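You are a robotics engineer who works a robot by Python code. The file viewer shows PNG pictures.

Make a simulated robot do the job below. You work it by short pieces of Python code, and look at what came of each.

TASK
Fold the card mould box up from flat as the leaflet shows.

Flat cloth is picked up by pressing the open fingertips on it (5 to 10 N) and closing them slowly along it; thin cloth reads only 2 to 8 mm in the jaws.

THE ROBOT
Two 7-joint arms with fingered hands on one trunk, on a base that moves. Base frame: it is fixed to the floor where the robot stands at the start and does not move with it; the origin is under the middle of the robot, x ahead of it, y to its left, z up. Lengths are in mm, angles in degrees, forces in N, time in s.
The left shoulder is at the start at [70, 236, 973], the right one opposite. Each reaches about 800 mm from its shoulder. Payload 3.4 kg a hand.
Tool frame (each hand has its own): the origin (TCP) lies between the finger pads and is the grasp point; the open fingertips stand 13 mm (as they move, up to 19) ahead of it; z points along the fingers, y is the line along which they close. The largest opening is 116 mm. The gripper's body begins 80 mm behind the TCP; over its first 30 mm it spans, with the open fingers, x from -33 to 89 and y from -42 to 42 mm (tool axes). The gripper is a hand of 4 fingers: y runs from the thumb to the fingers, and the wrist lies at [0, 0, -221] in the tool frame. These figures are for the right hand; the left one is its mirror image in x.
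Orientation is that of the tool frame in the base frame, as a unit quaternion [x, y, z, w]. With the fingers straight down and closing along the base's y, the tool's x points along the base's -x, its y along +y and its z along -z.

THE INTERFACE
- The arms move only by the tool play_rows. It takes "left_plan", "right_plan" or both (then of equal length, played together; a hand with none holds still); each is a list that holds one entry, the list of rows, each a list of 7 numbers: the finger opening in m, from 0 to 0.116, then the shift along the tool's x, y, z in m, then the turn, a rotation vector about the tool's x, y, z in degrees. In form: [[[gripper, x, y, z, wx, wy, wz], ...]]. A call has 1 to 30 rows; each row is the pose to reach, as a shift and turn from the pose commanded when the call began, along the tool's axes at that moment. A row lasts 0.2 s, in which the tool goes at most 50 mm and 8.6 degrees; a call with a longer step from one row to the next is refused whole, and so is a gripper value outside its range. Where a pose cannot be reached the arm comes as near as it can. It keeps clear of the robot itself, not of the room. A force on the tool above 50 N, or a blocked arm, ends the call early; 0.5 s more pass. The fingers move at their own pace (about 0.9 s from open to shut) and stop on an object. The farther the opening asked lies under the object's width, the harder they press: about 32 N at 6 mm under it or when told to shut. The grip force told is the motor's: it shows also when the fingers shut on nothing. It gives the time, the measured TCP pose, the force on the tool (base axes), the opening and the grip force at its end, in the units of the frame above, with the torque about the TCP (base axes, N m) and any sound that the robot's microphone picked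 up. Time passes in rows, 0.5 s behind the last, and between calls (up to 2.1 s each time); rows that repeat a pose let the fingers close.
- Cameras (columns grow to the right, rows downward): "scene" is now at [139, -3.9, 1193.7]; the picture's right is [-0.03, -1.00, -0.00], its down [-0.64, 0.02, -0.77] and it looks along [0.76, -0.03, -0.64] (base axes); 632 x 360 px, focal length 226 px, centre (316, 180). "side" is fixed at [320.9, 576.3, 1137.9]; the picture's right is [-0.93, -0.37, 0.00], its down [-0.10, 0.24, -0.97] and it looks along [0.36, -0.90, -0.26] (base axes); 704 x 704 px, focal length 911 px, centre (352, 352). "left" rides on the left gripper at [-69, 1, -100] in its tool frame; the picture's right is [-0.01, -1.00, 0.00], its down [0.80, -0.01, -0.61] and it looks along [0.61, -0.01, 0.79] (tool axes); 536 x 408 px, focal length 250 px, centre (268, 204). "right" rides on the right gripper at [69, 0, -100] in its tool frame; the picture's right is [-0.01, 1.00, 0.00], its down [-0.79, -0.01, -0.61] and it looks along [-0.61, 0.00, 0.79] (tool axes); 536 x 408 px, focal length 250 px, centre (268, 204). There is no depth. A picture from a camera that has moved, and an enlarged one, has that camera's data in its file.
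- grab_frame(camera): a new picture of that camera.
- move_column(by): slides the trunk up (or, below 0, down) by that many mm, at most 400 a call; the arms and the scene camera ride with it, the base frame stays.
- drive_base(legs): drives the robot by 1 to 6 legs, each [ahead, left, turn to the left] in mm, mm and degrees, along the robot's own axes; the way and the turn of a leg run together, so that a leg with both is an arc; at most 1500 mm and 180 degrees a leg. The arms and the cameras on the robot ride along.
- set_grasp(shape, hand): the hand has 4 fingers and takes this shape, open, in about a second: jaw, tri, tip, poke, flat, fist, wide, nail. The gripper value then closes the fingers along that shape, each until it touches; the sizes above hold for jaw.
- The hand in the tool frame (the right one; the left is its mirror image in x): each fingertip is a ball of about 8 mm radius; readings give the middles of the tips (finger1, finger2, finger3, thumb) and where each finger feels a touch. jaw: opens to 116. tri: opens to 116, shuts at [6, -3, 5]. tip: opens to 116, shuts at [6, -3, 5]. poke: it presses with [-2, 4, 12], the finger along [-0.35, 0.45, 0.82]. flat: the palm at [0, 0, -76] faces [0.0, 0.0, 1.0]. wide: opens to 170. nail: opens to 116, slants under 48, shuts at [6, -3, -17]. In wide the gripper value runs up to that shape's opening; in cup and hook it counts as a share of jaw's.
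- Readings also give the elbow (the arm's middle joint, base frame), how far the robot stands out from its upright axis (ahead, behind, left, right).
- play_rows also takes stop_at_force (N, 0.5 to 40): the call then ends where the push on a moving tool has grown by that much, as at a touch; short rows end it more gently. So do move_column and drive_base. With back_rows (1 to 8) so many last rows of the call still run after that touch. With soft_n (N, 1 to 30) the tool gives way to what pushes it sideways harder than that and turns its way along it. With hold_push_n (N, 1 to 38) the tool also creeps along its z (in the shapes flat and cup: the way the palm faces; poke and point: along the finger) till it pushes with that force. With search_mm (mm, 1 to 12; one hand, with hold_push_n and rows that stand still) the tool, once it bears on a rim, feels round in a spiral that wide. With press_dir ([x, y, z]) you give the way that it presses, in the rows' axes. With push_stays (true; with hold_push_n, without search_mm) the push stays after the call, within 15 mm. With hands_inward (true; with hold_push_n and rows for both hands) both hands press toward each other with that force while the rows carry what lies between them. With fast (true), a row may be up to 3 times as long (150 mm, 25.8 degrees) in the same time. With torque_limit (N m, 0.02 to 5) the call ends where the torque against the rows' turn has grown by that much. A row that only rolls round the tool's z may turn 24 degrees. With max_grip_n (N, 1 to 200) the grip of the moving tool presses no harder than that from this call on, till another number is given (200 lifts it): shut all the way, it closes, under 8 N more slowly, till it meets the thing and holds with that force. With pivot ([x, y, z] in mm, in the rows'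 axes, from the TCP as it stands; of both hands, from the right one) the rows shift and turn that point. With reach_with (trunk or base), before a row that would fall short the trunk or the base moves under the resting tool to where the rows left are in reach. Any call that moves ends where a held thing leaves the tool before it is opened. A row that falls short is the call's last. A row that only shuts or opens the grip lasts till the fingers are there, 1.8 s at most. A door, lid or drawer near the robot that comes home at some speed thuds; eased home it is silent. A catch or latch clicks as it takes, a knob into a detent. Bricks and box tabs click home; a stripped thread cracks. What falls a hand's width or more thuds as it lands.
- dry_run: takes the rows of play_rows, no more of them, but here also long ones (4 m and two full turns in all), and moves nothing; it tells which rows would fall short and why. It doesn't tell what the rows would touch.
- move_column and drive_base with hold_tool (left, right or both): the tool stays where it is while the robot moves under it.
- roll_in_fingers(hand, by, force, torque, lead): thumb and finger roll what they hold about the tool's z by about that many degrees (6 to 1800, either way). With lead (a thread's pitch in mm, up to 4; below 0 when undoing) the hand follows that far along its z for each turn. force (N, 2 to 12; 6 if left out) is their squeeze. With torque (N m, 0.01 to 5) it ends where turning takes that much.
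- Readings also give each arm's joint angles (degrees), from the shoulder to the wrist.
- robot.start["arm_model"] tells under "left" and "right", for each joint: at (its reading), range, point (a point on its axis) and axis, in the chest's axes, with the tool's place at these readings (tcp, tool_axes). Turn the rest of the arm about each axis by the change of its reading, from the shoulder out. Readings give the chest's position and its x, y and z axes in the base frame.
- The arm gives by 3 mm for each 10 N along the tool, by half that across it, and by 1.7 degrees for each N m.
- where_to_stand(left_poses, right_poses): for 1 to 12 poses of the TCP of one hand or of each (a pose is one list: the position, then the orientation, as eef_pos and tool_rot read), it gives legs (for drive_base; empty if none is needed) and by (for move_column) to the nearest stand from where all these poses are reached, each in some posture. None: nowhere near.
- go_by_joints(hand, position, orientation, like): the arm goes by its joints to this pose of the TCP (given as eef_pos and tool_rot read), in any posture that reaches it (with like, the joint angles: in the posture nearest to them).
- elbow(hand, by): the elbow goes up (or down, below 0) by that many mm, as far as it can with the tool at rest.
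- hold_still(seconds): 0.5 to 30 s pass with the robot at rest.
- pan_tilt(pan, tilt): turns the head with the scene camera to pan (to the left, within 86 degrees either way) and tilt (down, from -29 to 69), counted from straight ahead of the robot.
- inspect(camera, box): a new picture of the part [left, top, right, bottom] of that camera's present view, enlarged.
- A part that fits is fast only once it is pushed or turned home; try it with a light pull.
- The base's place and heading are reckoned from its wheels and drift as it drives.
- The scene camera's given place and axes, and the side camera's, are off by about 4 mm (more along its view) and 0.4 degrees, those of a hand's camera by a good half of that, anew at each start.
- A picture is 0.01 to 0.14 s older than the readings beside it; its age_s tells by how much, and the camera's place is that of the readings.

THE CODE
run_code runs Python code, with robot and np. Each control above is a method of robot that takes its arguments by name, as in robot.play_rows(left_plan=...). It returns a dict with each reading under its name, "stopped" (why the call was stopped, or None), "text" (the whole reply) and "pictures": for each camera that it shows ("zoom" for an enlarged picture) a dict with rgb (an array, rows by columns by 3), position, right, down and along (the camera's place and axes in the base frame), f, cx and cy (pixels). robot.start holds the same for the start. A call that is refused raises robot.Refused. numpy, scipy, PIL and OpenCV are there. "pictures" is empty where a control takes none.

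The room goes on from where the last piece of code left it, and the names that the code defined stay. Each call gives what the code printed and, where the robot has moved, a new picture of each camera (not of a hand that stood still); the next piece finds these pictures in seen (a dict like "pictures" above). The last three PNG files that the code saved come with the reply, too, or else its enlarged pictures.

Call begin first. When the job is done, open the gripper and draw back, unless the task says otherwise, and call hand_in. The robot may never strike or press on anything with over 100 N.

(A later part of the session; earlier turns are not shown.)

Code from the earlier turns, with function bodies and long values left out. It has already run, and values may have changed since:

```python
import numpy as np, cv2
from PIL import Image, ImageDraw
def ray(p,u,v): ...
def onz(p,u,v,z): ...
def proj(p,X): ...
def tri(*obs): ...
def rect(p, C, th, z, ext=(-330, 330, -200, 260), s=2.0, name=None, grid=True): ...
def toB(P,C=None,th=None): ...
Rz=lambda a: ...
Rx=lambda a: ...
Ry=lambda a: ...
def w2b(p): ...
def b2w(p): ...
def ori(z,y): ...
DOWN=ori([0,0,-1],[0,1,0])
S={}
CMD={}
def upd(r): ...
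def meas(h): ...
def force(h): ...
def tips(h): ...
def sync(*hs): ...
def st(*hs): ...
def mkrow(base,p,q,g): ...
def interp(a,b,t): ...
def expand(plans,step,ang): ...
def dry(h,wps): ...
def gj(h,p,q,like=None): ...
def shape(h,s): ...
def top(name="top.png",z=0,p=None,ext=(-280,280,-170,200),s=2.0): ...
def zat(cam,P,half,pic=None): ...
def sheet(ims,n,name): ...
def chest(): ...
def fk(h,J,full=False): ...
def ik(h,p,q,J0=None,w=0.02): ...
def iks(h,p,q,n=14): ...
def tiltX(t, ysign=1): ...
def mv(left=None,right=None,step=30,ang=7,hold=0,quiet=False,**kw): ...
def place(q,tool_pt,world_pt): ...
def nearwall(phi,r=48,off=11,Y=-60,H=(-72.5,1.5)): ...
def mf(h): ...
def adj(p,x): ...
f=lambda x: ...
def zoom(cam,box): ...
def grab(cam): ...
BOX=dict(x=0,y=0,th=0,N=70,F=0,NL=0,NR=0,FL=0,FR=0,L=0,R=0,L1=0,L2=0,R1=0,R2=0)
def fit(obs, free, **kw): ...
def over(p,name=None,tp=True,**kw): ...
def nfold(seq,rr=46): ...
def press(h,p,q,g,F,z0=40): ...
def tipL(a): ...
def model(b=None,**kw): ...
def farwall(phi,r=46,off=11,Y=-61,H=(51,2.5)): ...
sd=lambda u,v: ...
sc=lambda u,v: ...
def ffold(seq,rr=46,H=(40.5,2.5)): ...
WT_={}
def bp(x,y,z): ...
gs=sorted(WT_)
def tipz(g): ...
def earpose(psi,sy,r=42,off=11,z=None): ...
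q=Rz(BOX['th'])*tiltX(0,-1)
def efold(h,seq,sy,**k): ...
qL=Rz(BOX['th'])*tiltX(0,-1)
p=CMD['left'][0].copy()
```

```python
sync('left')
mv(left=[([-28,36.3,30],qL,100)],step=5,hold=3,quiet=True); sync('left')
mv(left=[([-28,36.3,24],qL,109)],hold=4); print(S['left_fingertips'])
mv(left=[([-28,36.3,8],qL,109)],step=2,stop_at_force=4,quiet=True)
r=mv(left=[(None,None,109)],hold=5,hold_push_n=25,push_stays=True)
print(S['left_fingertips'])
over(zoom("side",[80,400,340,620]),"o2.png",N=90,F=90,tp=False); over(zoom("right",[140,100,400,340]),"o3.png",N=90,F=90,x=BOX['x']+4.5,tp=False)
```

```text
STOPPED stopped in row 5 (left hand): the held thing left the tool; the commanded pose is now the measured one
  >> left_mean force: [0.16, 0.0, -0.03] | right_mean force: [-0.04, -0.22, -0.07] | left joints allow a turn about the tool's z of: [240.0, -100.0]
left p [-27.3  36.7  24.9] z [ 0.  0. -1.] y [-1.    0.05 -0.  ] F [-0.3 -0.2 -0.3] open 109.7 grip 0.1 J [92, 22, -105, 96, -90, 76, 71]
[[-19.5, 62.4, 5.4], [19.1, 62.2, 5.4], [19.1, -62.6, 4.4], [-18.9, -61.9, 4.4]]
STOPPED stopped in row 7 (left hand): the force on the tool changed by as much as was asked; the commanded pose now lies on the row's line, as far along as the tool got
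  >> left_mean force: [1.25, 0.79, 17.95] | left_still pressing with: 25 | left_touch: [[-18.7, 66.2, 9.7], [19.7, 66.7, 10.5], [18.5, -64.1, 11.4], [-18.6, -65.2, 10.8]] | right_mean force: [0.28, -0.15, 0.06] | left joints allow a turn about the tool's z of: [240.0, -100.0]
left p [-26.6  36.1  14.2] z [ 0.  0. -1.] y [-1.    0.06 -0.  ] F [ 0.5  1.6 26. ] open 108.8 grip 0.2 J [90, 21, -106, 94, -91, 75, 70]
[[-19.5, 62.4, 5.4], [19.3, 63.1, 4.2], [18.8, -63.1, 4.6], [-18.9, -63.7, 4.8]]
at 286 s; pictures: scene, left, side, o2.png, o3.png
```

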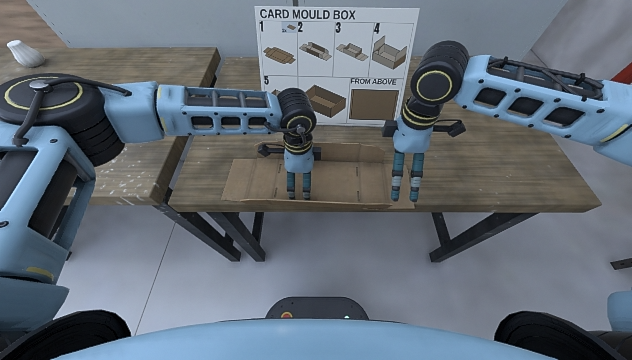

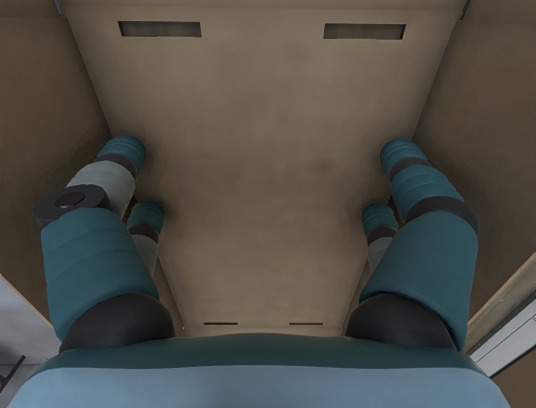

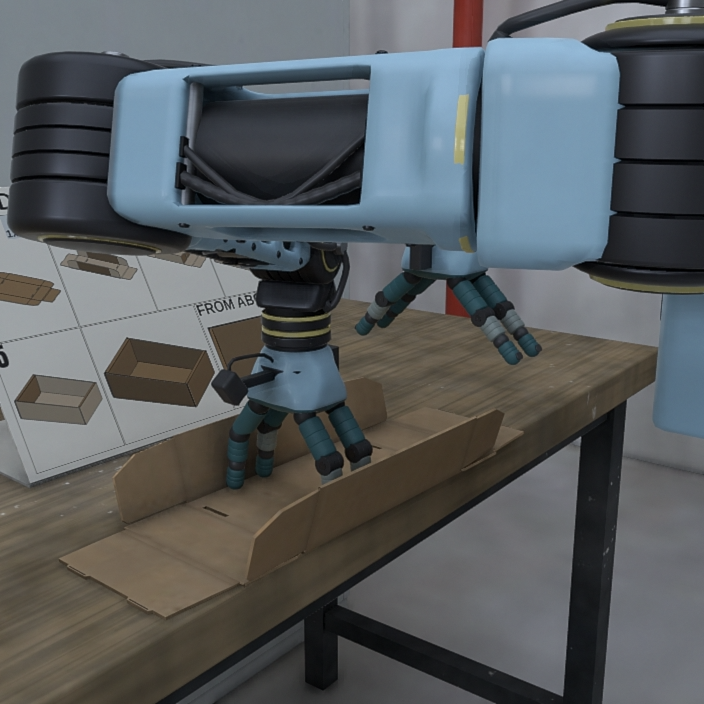

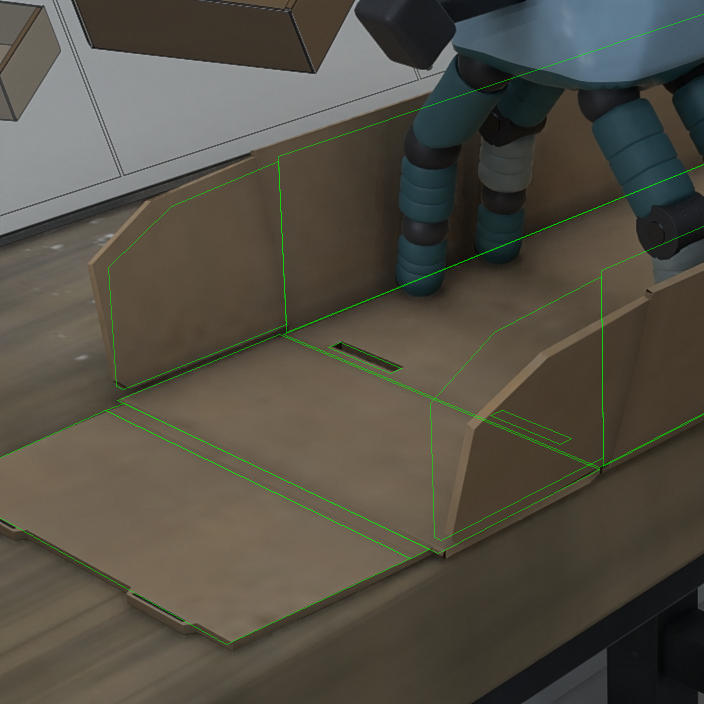

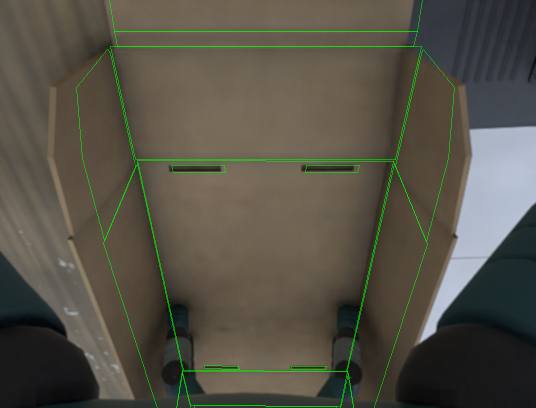

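```python
sync('left')
mv(left=[([-27.5,36.3,30],qL,100)],step=5,hold=3,quiet=True); sync('left')
mv(left=[([-27.5,36.3,26],qL,90)],hold=3,quiet=True); sync('left')
z1=zoom("right",[140,100,400,340])
mv(left=[([-27.5,36.3,24],qL,103)],hold=4); print(S['left_fingertips'])
mv(left=[([-27.5,36.3,8],qL,103)],step=2,stop_at_force=4,quiet=True)
r=mv(left=[(None,None,103)],hold=5,hold_push_n=25,push_stays=True)
print(S['left_fingertips'])
over(zoom("side",[80,400,340,620]),"o2.png",N=90,F=90,tp=False); sheet([over(z,N=90,F=90,x=BOX['x']+4.5,tp=False) for z in (z1,zoom("right",[140,100,400,340]))],2,"o3.png")
```

```text
STOPPED stopped in row 6 (left hand): the held thing left the tool; the commanded pose is now the measured one
  >> left_mean force: [0.12, 0.02, 0.0] | right_mean force: [0.17, 0.15, -0.04] | left joints allow a turn about the tool's z of: [240.0, -100.0]
left p [-26.9  37.6  23.8] z [-0.  0. -1.] y [-1.    0.05  0.  ] F [ 0.5 -0.1  0.3] open 103.1 grip 0.0 J [91, 22, -105, 96, -91, 76, 71]
[[-18.9, 59.3, 4.8], [19.5, 59.3, 5.6], [19.0, -59.6, 4.5], [-19.1, -59.9, 5.0]]
STOPPED stopped in row 7 (left hand): the force on the tool changed by as much as was asked; the commanded pose now lies on the row's line, as far along as the tool got
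  >> left_mean force: [1.59, 1.27, 17.78] | left_still pressing with: 25 | left_touch: [[-19.8, 63.0, 10.8], [18.3, 64.8, 11.4], [17.6, -64.0, 10.1], [-19.3, -63.5, 11.0]] | right_mean force: [0.09, -0.15, 0.01] | left joints allow a turn about the tool's z of: [240.0, -100.0]
left p [-28.4  36.8  14.9] z [-0. -0. -1.] y [-1.    0.05  0.  ] F [ 0.4  1.1 24.2] open 102.0 grip 0.0 J [90, 22, -105, 95, -92, 75, 71]
[[-19.3, 59.8, 4.4], [19.5, 59.3, 5.6], [18.4, -60.0, 4.4], [-18.1, -59.7, 4.4]]
at 293 s; pictures: scene, left, side, o2.png, o3.png
```

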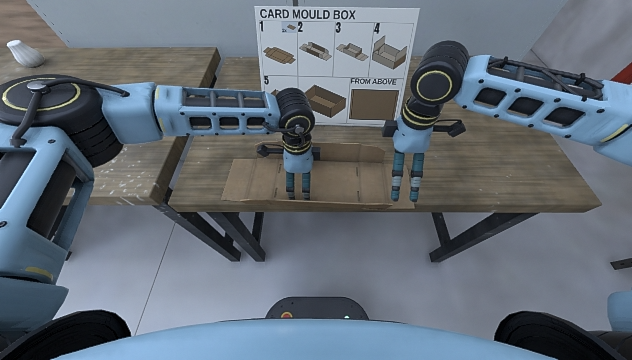

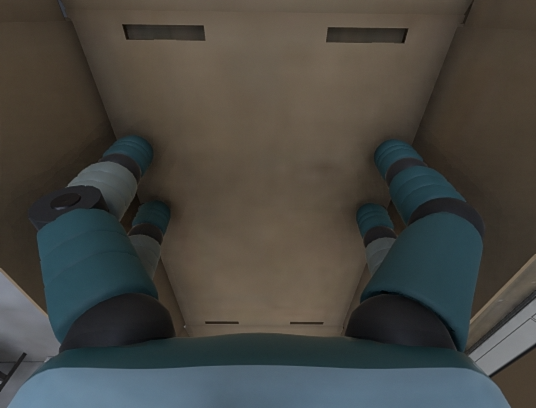

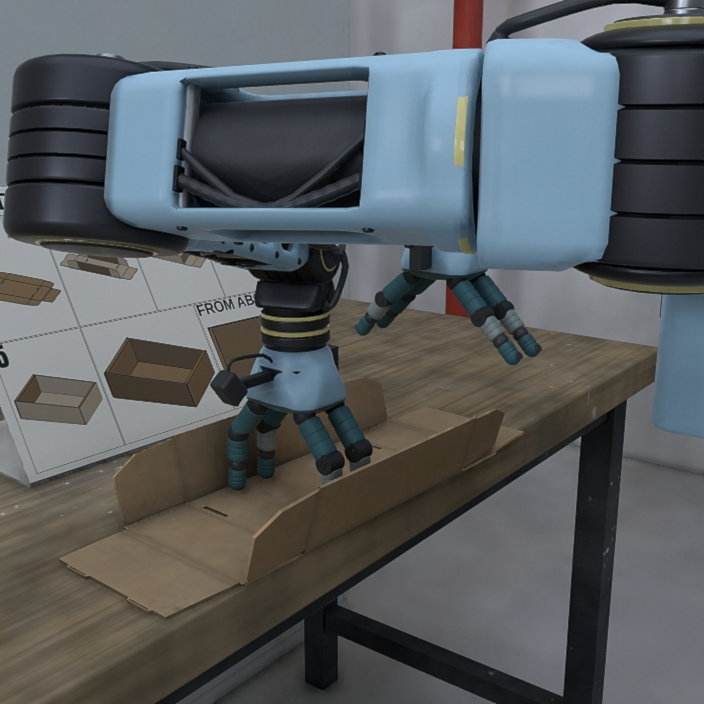

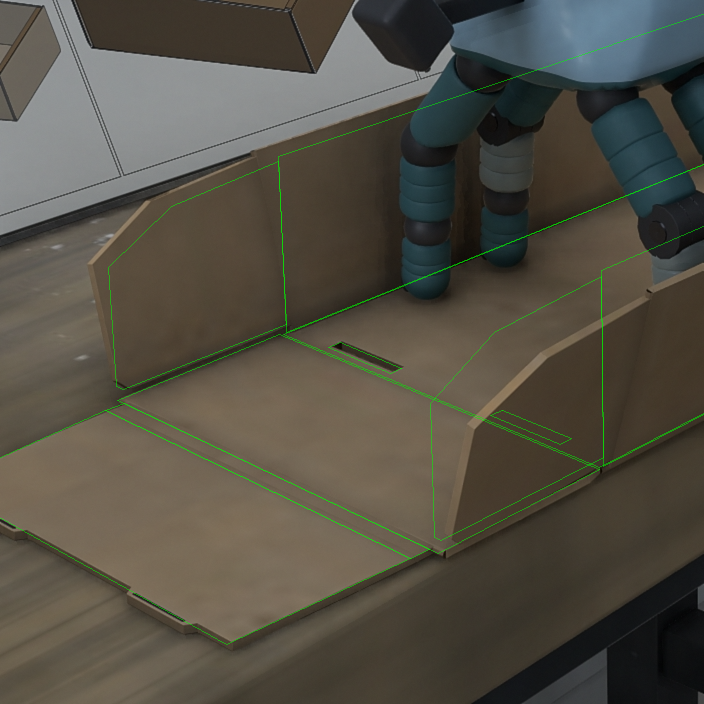

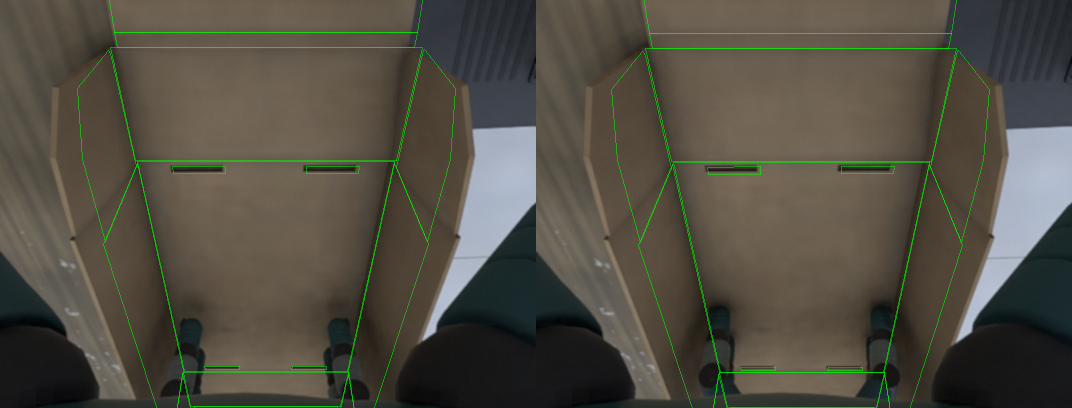

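```python
BOX.update(N=78,F=78); OFF=np.array([5.0,-1,0])
def earpose(psi,sy,r=47,off=11,z=None):
    a=np.radians(psi); X=72.5-r*np.sin(a)+off*np.cos(a); Y=111.5+r*np.cos(a)+off*np.sin(a)
    g=float(np.interp(X,[WT_[k][0] for k in gs],gs))
    if z is None: z=np.interp(psi,[0,15,40,90],[54,47,32,32])
    lean=np.interp(psi,[45,100],[0,18])
    q=Rz(BOX['th'])*Rx(-sy*lean)*tiltX(0,-1)
    # inner fingers: the tool x that points to the box's middle
    tp=np.array([19*sy,0,tipz(g)])
    return (bp(0,sy*Y,z)-q.apply(tp),q,g)
print(earpose(100,-1)[1].as_matrix()[:,2], earpose(0,-1)[0], bp(0,-177.5,0))
sync('right'); q=Rz(BOX['th'])*tiltX(0,-1)
mv(right=[(bp(0,-177.5,65),q,170)],step=10,quiet=True); sync('right')
mv(right=[(bp(0,-177.5,42),q,170)],step=3,stop_at_force=4)
def efold(h,seq,sy,lim=11,**k):
    for psi in seq:
        r=mv(**{h:[earpose(psi,sy,**k)]},step=5,hold=2,quiet=True)
        print(psi,mf('right'),mf('left'),S[h+'_opening'],S[h+'_grip_force'],r.get(h+'_touch'))
        if np.linalg.norm(mf(h))>lim: print('high force'); return False
    return True
efold('right',[0,10,20,30,40],-1)
zoom("side",[300,330,540,560]);
```

```text
[ 0.02  0.31 -0.95] [ -37.79 -181.7    47.32] [ -37.79 -181.7     0.  ]
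  >> left_still pressing with: 25 | left_touch: [[-19.2, 64.9, 10.5], [19.0, 63.2, 11.8], [18.8, -64.8, 11.4], [-20.1, -60.0, 11.6]] | right_touch: [-, [-22.7, 85.3, -13.9], -, -] | right joints allow a turn about the tool's z of: [290.0, -50.0]
right p [ -39.  -180.2   42.5] z [-0.  0. -1.] y [-1.    0.05  0.  ] F [-0.7 -0.2  0.5] open 170.1 grip 0.1 J [85, 51, -95, 112, 84, -83, -116]
0 [-0.2  0.1  2.1] [-0.3  1.7 24.1] 151.4 0.1 [None, [-20.6, 72.6, -10.1], [-21.8, -70.9, -9.6], None]
10 [ 0.4 -0.6  0.7] [-0.6  2.1 23.5] 136.5 0.1 None
20 [ 0.6 -0.5  1.3] [-0.9  1.9 23.6] 117.1 0.1 [None, [-23.7, 58.1, -10.9], [-22.8, -57.0, -10.6], None]
30 [ 1.2 -0.1  0.6] [-3.9  1.5 25.3] 100.5 0.1 None
40 [ 0.  -0.4 -0.4] [-5.7  2.4 24.8] 85.9 0.1 None
at 305 s; pictures: scene, right, side, 276_zoom.png
```

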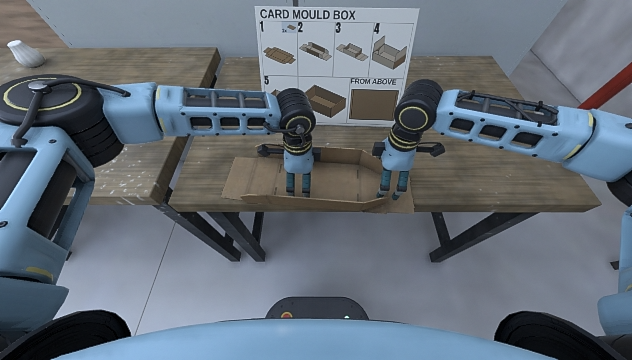

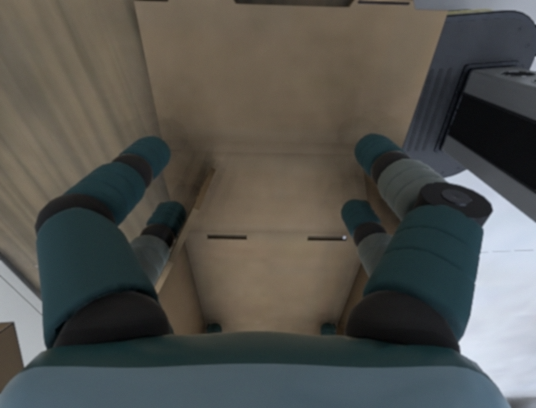

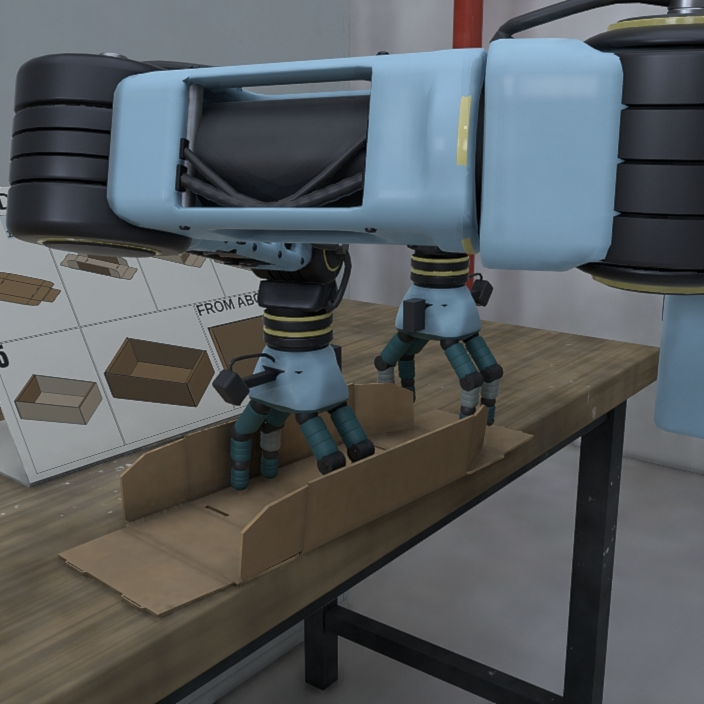

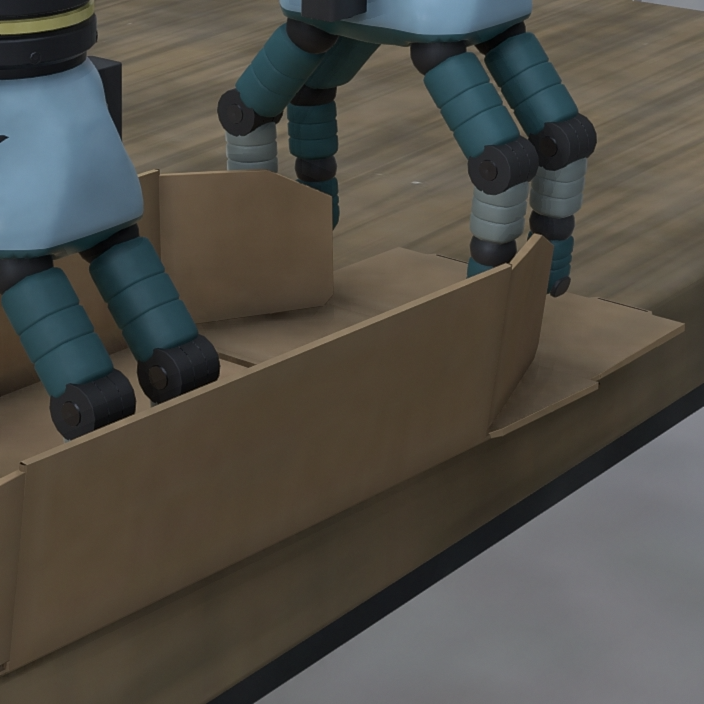

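```python
st(); print(tips('right'))
zS=zoom("scene",[300,135,430,225]); over(zS,"o2.png",N=90,F=90,NR=30,FR=35)
zR=zoom("right",[120,100,420,340]); over(zR,"o3.png",N=90,F=90,NR=30,FR=35,x=BOX['x']+5)
Image.fromarray(zS['rgb']).resize((1264,720),Image.LANCZOS).save("o4.png")
```

```text
left p [-30.6  36.5  15.4] z [ 0.  0. -1.] y [-1.    0.07  0.  ] F [-6.   2.2 25. ] open 103.5 grip 0.1 J [90, 21, -105, 95, -92, 75, 70]
right p [ -37.6 -177.7   35.8] z [-0.  0. -1.] y [-1.    0.05  0.  ] F [ 0.9  0.2 -0.2] open 85.9 grip 0.1 J [84, 50, -95, 111, 83, -82, -115]
[[ -90.1  -193.94   31.22]
 [ -86.92 -155.95   31.01]
 [  14.22 -161.53   29.88]
 [  12.66 -199.21   31.39]]
at 305 s; pictures: o2.png, o3.png, o4.png
```

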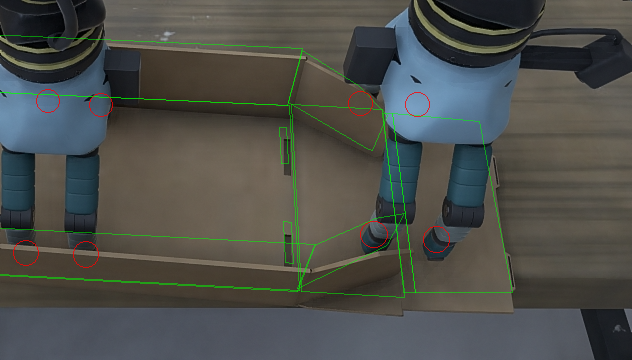

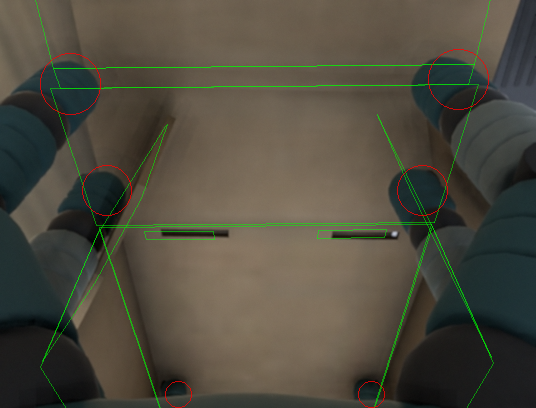

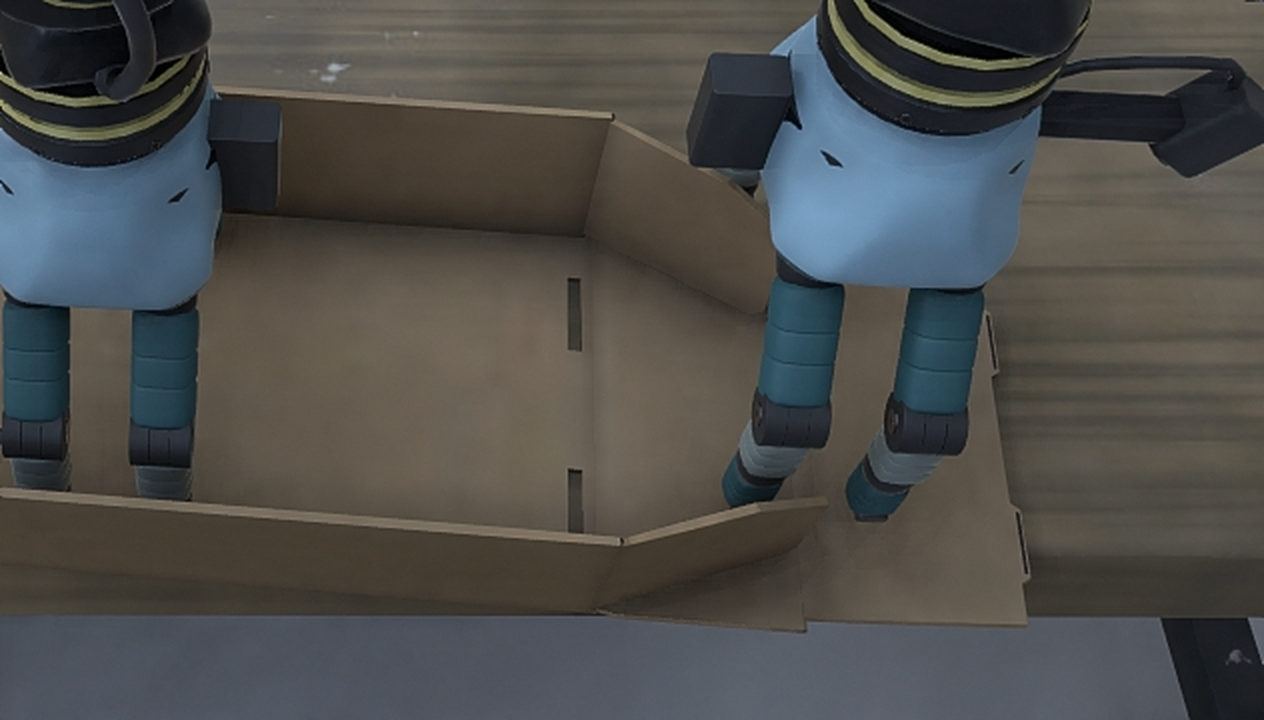

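```python
sync('right'); p=CMD['right'][0].copy()
mv(right=[(p+[0,0,85],None,86),(p+[0,-50,110],None,86)],step=12,quiet=True)
shape('right','jaw'); sync('right')
# re-seat the left hand
sync('left'); p=CMD['left'][0].copy()
mv(left=[([p[0],p[1],32],None,103)],step=5,hold=2,quiet=True); sync('left')
zB=zoom("side",[40,360,540,640]); zS=zoom("scene",[205,115,425,235])
Image.fromarray(zB['rgb']).resize((1408,1408),Image.LANCZOS).crop((0,400,1408,1200)).save("o1.png"); Image.fromarray(zS['rgb']).resize((1264,720),Image.LANCZOS).save("o2.png")
```

```text
!! lag left 10.738249391777094
at 311 s; pictures: scene, right, left, side, o1.png, o2.png
```

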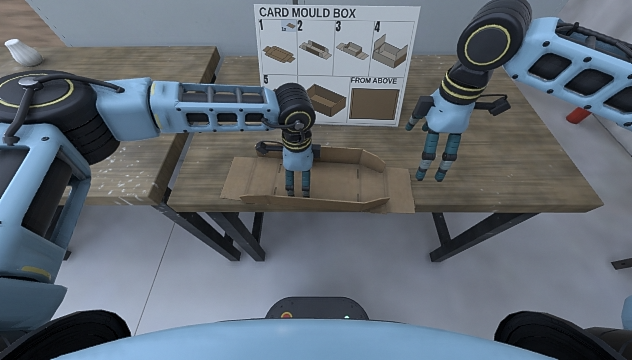

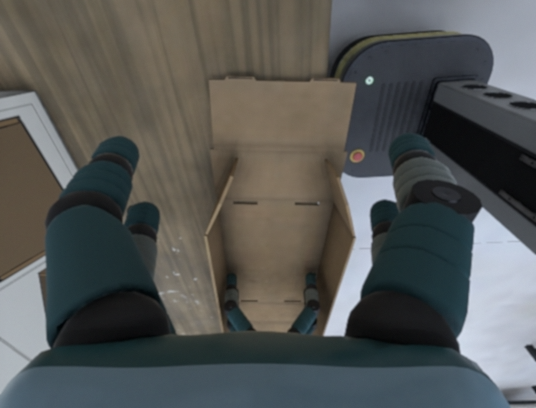

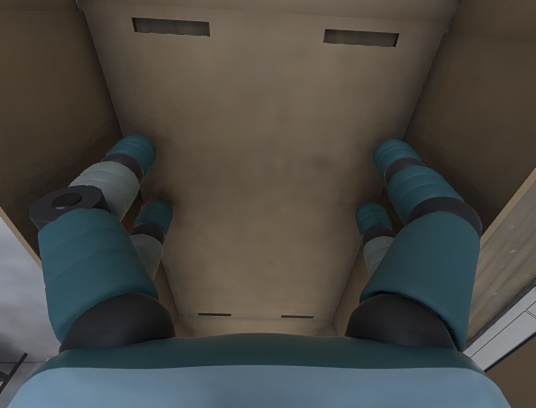

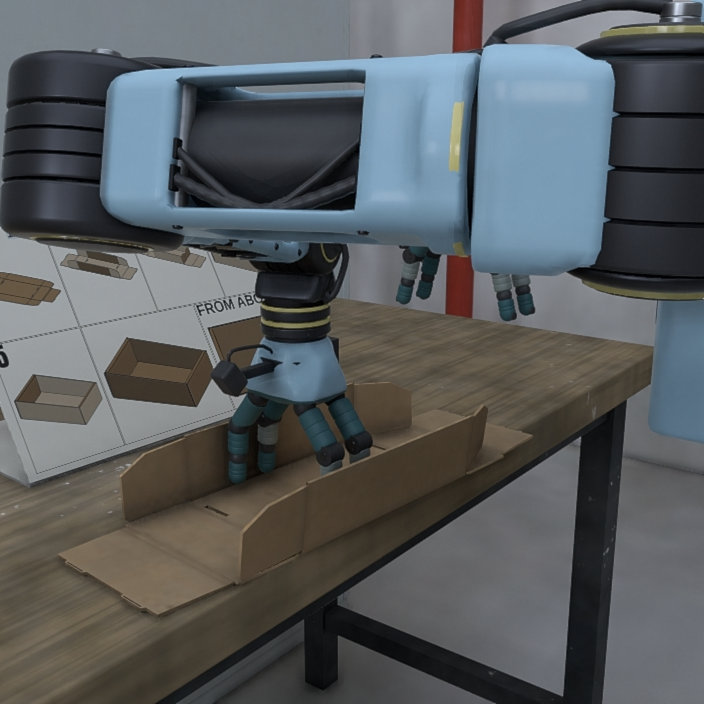

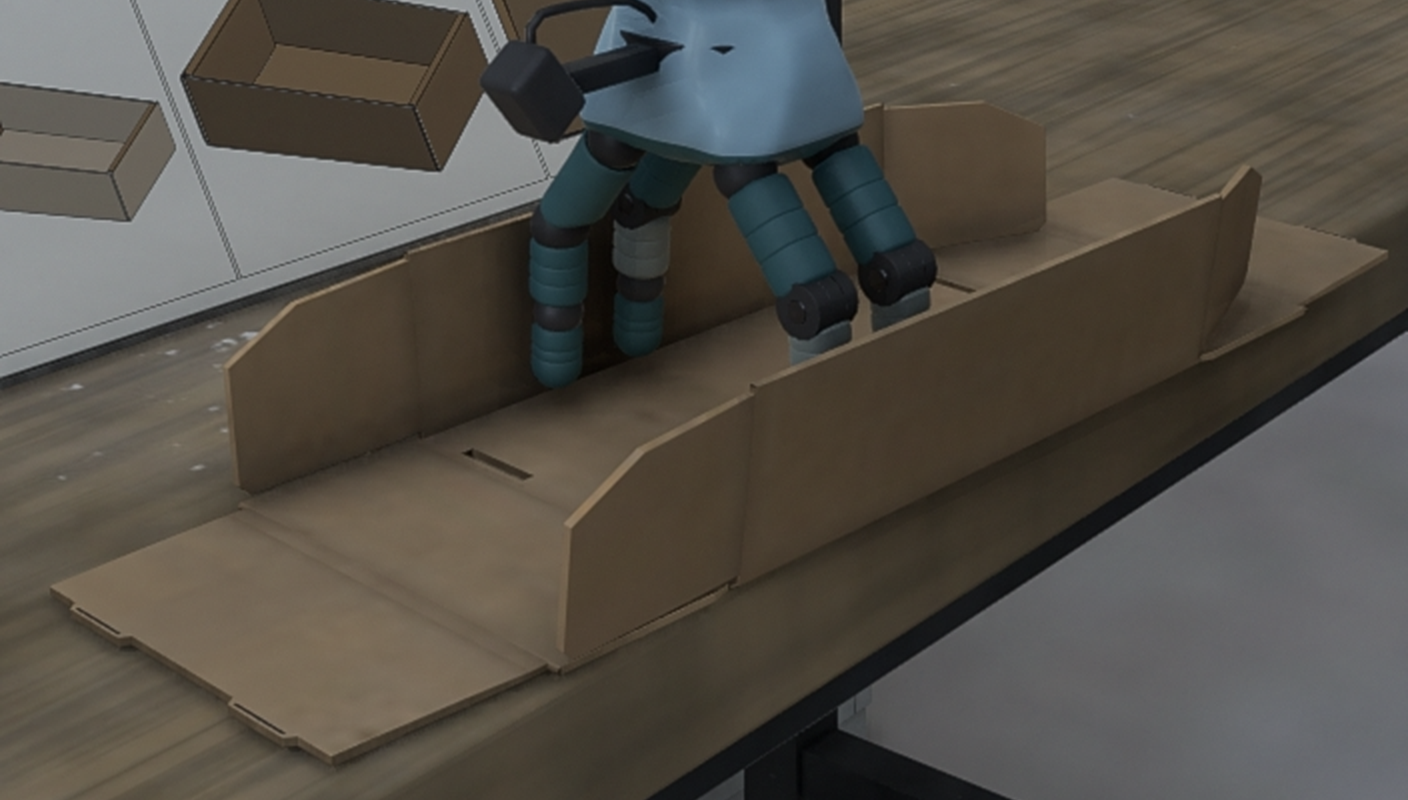

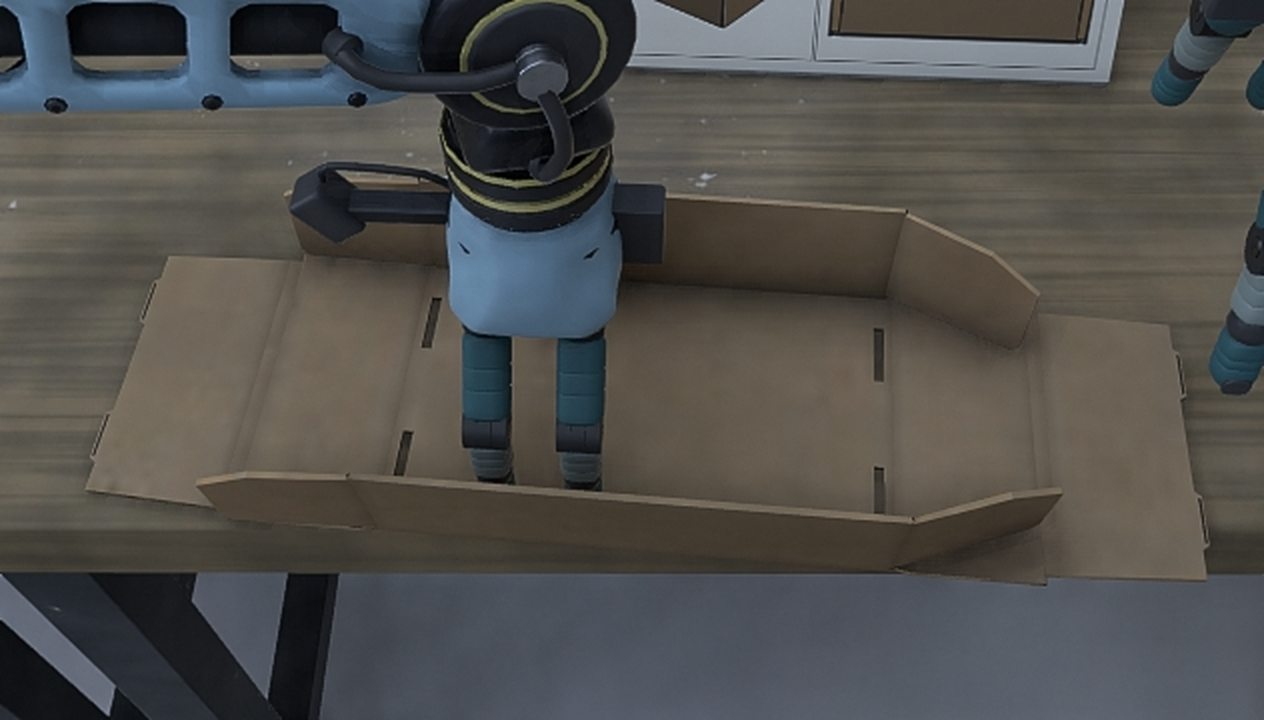

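```python
sd=lambda u,v:(u/2,(v+400)/2)
obs=[(zB,'L2',2,*sd(52,588)),(zB,'L2',3,*sd(334,754)),(zB,'R2',3,*sd(1387,251)),(zB,'R2',2,*sd(1115,179)),(zB,'N',2,*sd(751,386)),(zB,'N',1,*sd(1217,195)),(zB,'F',2,*sd(409,256)),(zB,'F',1,*sd(884,105)),(zB,'FR',3,*sd(1045,127))]
obs2=[(zS,'L2',2,*sc(168,256)),(zS,'L2',3,*sc(86,488)),(zS,'R2',2,*sc(1169,326)),(zS,'R2',3,*sc(1207,579)),(zS,'N',2,*sc(348,474)),(zS,'N',1,*sc(912,517)),(zS,'F',1,*sc(905,211)),(zS,'FR',3,*sc(1039,294)),(zS,'NR',3,*sc(1060,489))]
a=fit(obs+obs2,['x','y','th','N','F','FR','NR'],F=88,N=88,FR=30,NR=25); BOX.update(a); st()
```

```text
{'x': np.float64(-37.7), 'y': np.float64(-3.9), 'th': np.float64(-4.9), 'N': np.float64(83.8), 'F': np.float64(88.9), 'FR': np.float64(25.4), 'NR': np.float64(21.6)} res 4.2
left p [-28.8  36.4  21.3] z [-0.  0. -1.] y [-1.    0.05  0.  ] F [ 0.7  0.1 -0.1] open 103.2 grip 0.2 J [91, 22, -104, 96, -91, 76, 71]
right p [ -37.2 -227.6  147.5] z [-0.  0. -1.] y [-1.    0.05  0.  ] F [-0.2  0.1 -0.3] open 115.5 grip 0.0 J [95, 59, -87, 114, 95, -95, -122]
at 311 s; pictures: none, as the robot has not moved
```

```python
def inhold(h,Y,F=25,g=103):
    q=Rz(BOX['th'])*tiltX(0,-1); sync(h)
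    mv(**{h:[(bp(0,Y,26),q,g)]},step=8,hold=2,quiet=True); sync(h)
    mv(**{h:[(bp(0,Y,8),q,g)]},step=2,stop_at_force=4,quiet=True)
    mv(**{h:[(None,None,g)]},hold=5,hold_push_n=F,push_stays=True)
inhold('left',40)
def ear1(psi,sx,sy,r=45,off=11,z=35,t=20):
    a=np.radians(psi); X=72.5-r*np.sin(a)+off*np.cos(a); Y=111.5+r*np.cos(a)+off*np.sin(a)
    lean=np.interp(psi,[45,100],[0,18])
    q=Rz(BOX['th'])*Rx(-sy*lean)*tiltX(-sx*t,-1)
    tp=np.array([19*sy,-66*sx,5])
    return (bp(sx*X,sy*Y,z)-q.apply(tp),q,116)
def efold(h,seq,sx,sy,lim=9,**k):
    for psi in seq:
        r=mv(**{h:[ear1(psi,sx,sy,**k)]},step=5,hold=2,quiet=True)
        print(psi,mf('right'),mf('left'),r.get(h+'_touch'))
        if np.linalg.norm(mf(h))>lim: print('high force'); return False
    return True
sync('right')
mv(right=[ear1(0,1,-1,z=90)],step=20,quiet=True); sync('right')
mv(right=[ear1(0,1,-1)],step=10)
efold('right',[20,35,50,65,80,100],1,-1)
over(zoom("scene",[280,135,410,225]),"o2.png",FR=100)
```

```text
STOPPED stopped in row 9 (left hand): the force on the tool changed by as much as was asked; the commanded pose now lies on the row's line, as far along as the tool got
  >> left_mean force: [0.9, 0.91, 18.55] | left_still pressing with: 25 | left_touch: [[-18.6, 65.4, 11.4], [17.6, 63.8, 10.9], [18.3, -64.5, 11.5], [-18.9, -61.7, 10.6]] | right_mean force: [0.11, 0.06, -0.18] | left joints allow a turn about the tool's z of: [240.0, -100.0]
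left p [-28.8  34.6  14.5] z [ 0. -0. -1.] y [-1.    0.08 -0.  ] F [ 0.6  2.7 27.4] open 102.8 grip 0.1 J [90, 22, -105, 95, -92, 75, 69]
  >> left_still pressing with: 25 | left_touch: [[-18.8, 63.2, 10.3], [17.6, 64.3, 11.3], [18.1, -63.1, 10.6], [-19.0, -65.5, 10.4]] | right joints allow a turn about the tool's z of: [310.0, -40.0]
right p [ -24.3 -180.9   62.4] z [-0.34  0.03 -0.94] y [-0.94  0.08  0.34] F [ 0.8 -0.1 -1.3] open 115.5 grip 0.1 J [83, 40, -91, 87, 101, -97, -127]
20 [ 0.1 -0.1 -0. ] [ 1.   1.4 24.8] None
35 [-0.   0.   0.2] [ 1.2  1.6 24.6] [None, None, [-22.8, -53.6, -12.9], None]
50 [ 0.6 -0.1  0.2] [ 1.1  1.4 24.6] [None, None, [-23.8, -60.8, 5.6], None]
65 [ 1.2 -0.8 -0.3] [ 0.7  1.3 24.4] [None, None, [-25.1, -62.6, 6.8], None]
80 [ 0.6 -0.9 -0.4] [-1.5  1.9 25.4] [None, None, [-25.2, -65.2, 6.1], None]
100 [ 0.5 -1.   0. ] [-0.9  1.8 25.7] [None, None, [-24.5, -70.2, 7.5], None]
at 328 s; pictures: scene, right, left, side, o2.png
```

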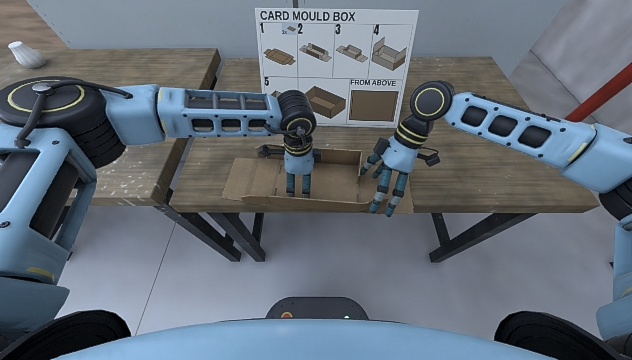

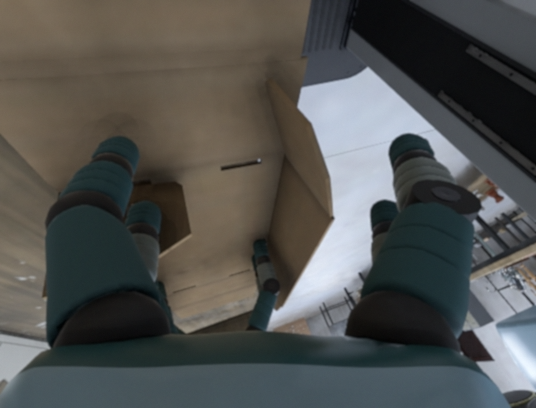

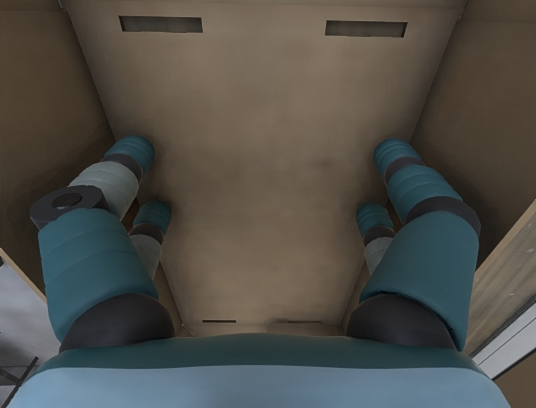

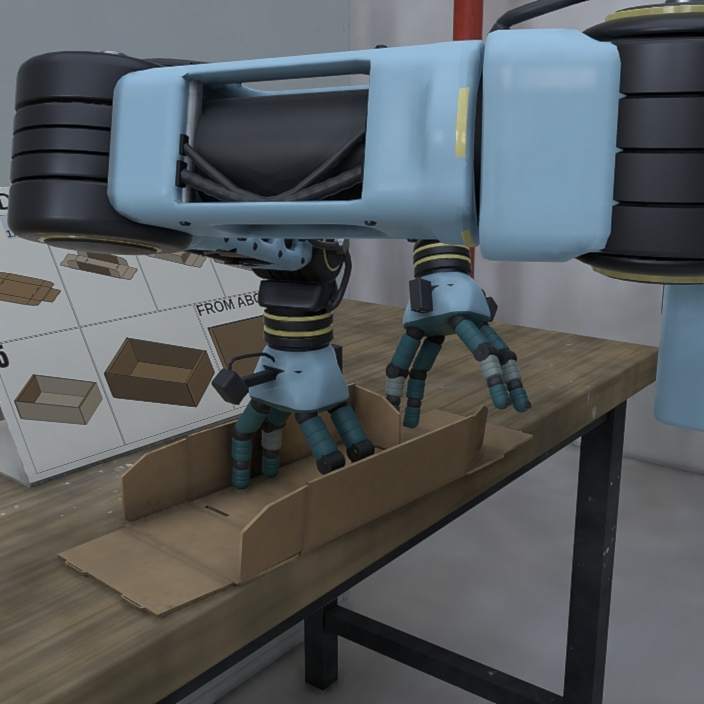

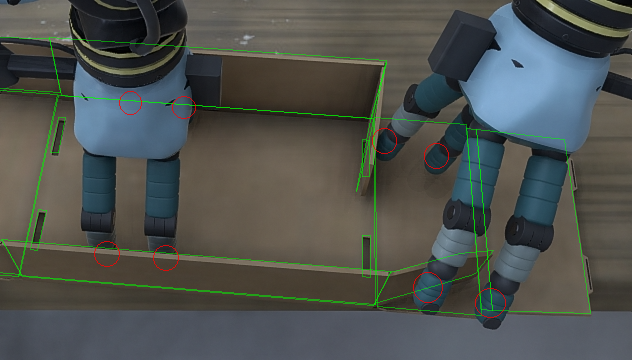

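```python
efold('right',[115,130],1,-1)
z1=zoom("scene",[280,135,410,225]); i1=over(z1,FR=126)
efold('right',[110,90,70],1,-1)
z2=zoom("scene",[280,135,410,225]); sheet([i1,over(z2,FR=88)],2,"o.png")
```

```text
115 [-0.3 -0.6  0.6] [-0.3  1.6 26.1] [None, None, [-23.4, -72.7, 9.9], None]
130 [-0.5 -0.8  0.4] [ 0.1  1.5 25.2] [None, None, [-23.4, -73.5, 10.7], None]
110 [-0.7 -0.4  0.4] [-0.1  1.2 25.5] [None, None, [-23.4, -74.0, 9.0], None]
90 [-0.1 -0.3 -0.4] [-0.3  1.4 25.6] None
70 [-0.1 -0.3 -0.3] [-0.8  1.8 25.9] None
at 335 s; pictures: scene, right, side, o.png
```

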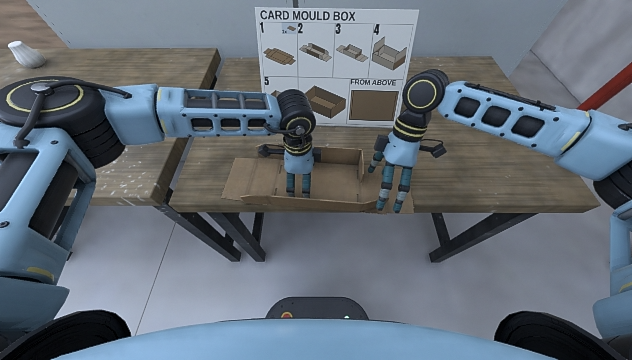

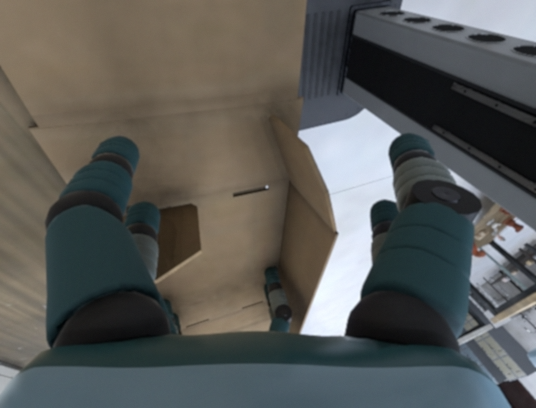

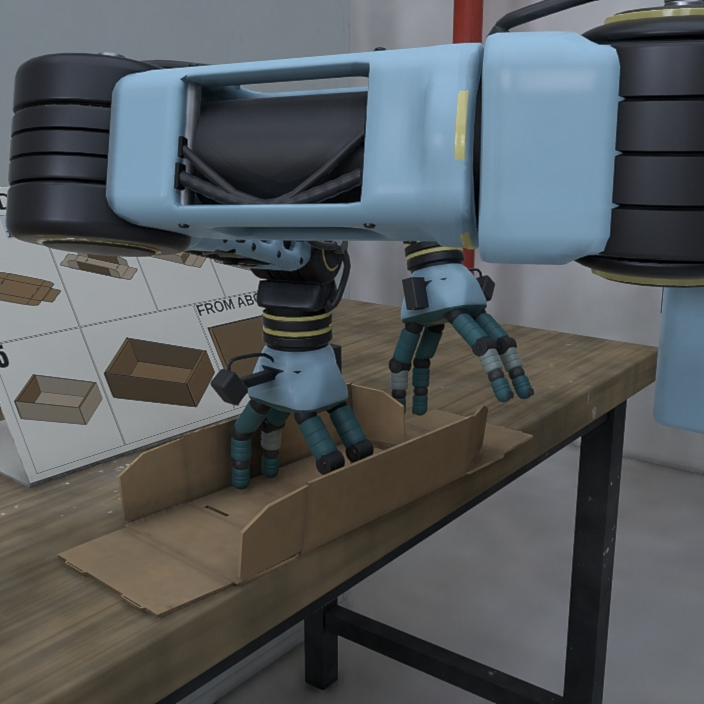

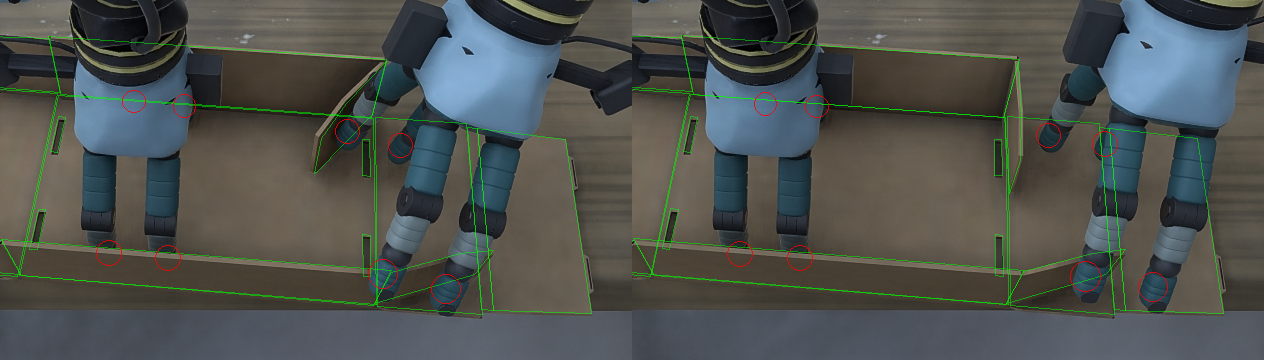

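```python
BOX.update(FR=87)
mv(right=[ear1(65,1,-1,z=95)],step=15,quiet=True)
mv(right=[ear1(0,-1,-1,z=95)],step=20,quiet=True); sync('right')
mv(right=[ear1(0,-1,-1)],step=10)
efold('right',[20,35,50,65,80,100,115,131],-1,-1)
z1=zoom("scene",[280,135,410,225]); i1=over(z1,NR=128)
efold('right',[110,90,70],-1,-1)
mv(right=[ear1(65,-1,-1,z=95)],step=15,quiet=True)
mv(right=[(bp(0,-230,150),Rz(BOX['th'])*tiltX(0,-1),116)],step=20,quiet=True); sync('right')
z2=zoom("scene",[280,135,410,225]); sheet([i1,over(z2,NR=88)],2,"o.png")
```

```text
>> left_still pressing with: 25 | left_touch: [[-17.6, 64.5, 11.4], [19.2, 59.2, 11.2], [19.2, -64.8, 11.0], [-18.6, -61.2, 10.5]] | right joints allow a turn about the tool's z of: [300.0, -80.0]
right p [ -70.3 -178.5   60.7] z [ 0.34 -0.02 -0.94] y [-0.94  0.08 -0.34] F [-0.2 -0.1  0.2] open 115.6 grip 0.1 J [82, 60, -95, 136, 58, -82, -96]
20 [ 0.   0.2 -0.1] [-0.3  1.7 25.4] None
35 [-0.1  0.1 -0.1] [-0.4  1.2 26.6] [None, [-25.1, 54.5, -15.3], None, None]
50 [-0.1  0.1 -0.2] [-0.   1.6 25.2] [None, [-25.9, 54.6, -14.3], None, None]
65 [-0.3 -0.3  0.2] [-0.3  1.9 24.5] [None, [-25.3, 63.8, 6.2], None, None]
80 [-1.  -0.3  0.1] [ 0.   2.2 24.8] [None, [-24.2, 64.5, 7.4], None, None]
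100 [-0.4 -0.2 -0.3] [ 0.   2.4 24.8] [None, [-25.0, 67.2, 7.1], None, None]
115 [ 0.1 -1.2  0.1] [-0.1  1.8 24.5] [None, [-22.9, 74.2, 9.6], None, None]
131 [ 0.3 -0.8 -0.1] [ 0.1  1.7 24.7] [None, [-22.7, 74.2, 9.8], None, None]
110 [-0.2 -0.5  0.1] [ 0.5  1.6 25.1] None
90 [-0.7 -0.8  0.1] [ 0.   1.6 25.1] None
70 [-0.6 -0.5  0.8] [ 0.1  1.9 24.8] None
at 359 s; pictures: scene, right, side, o.png
```

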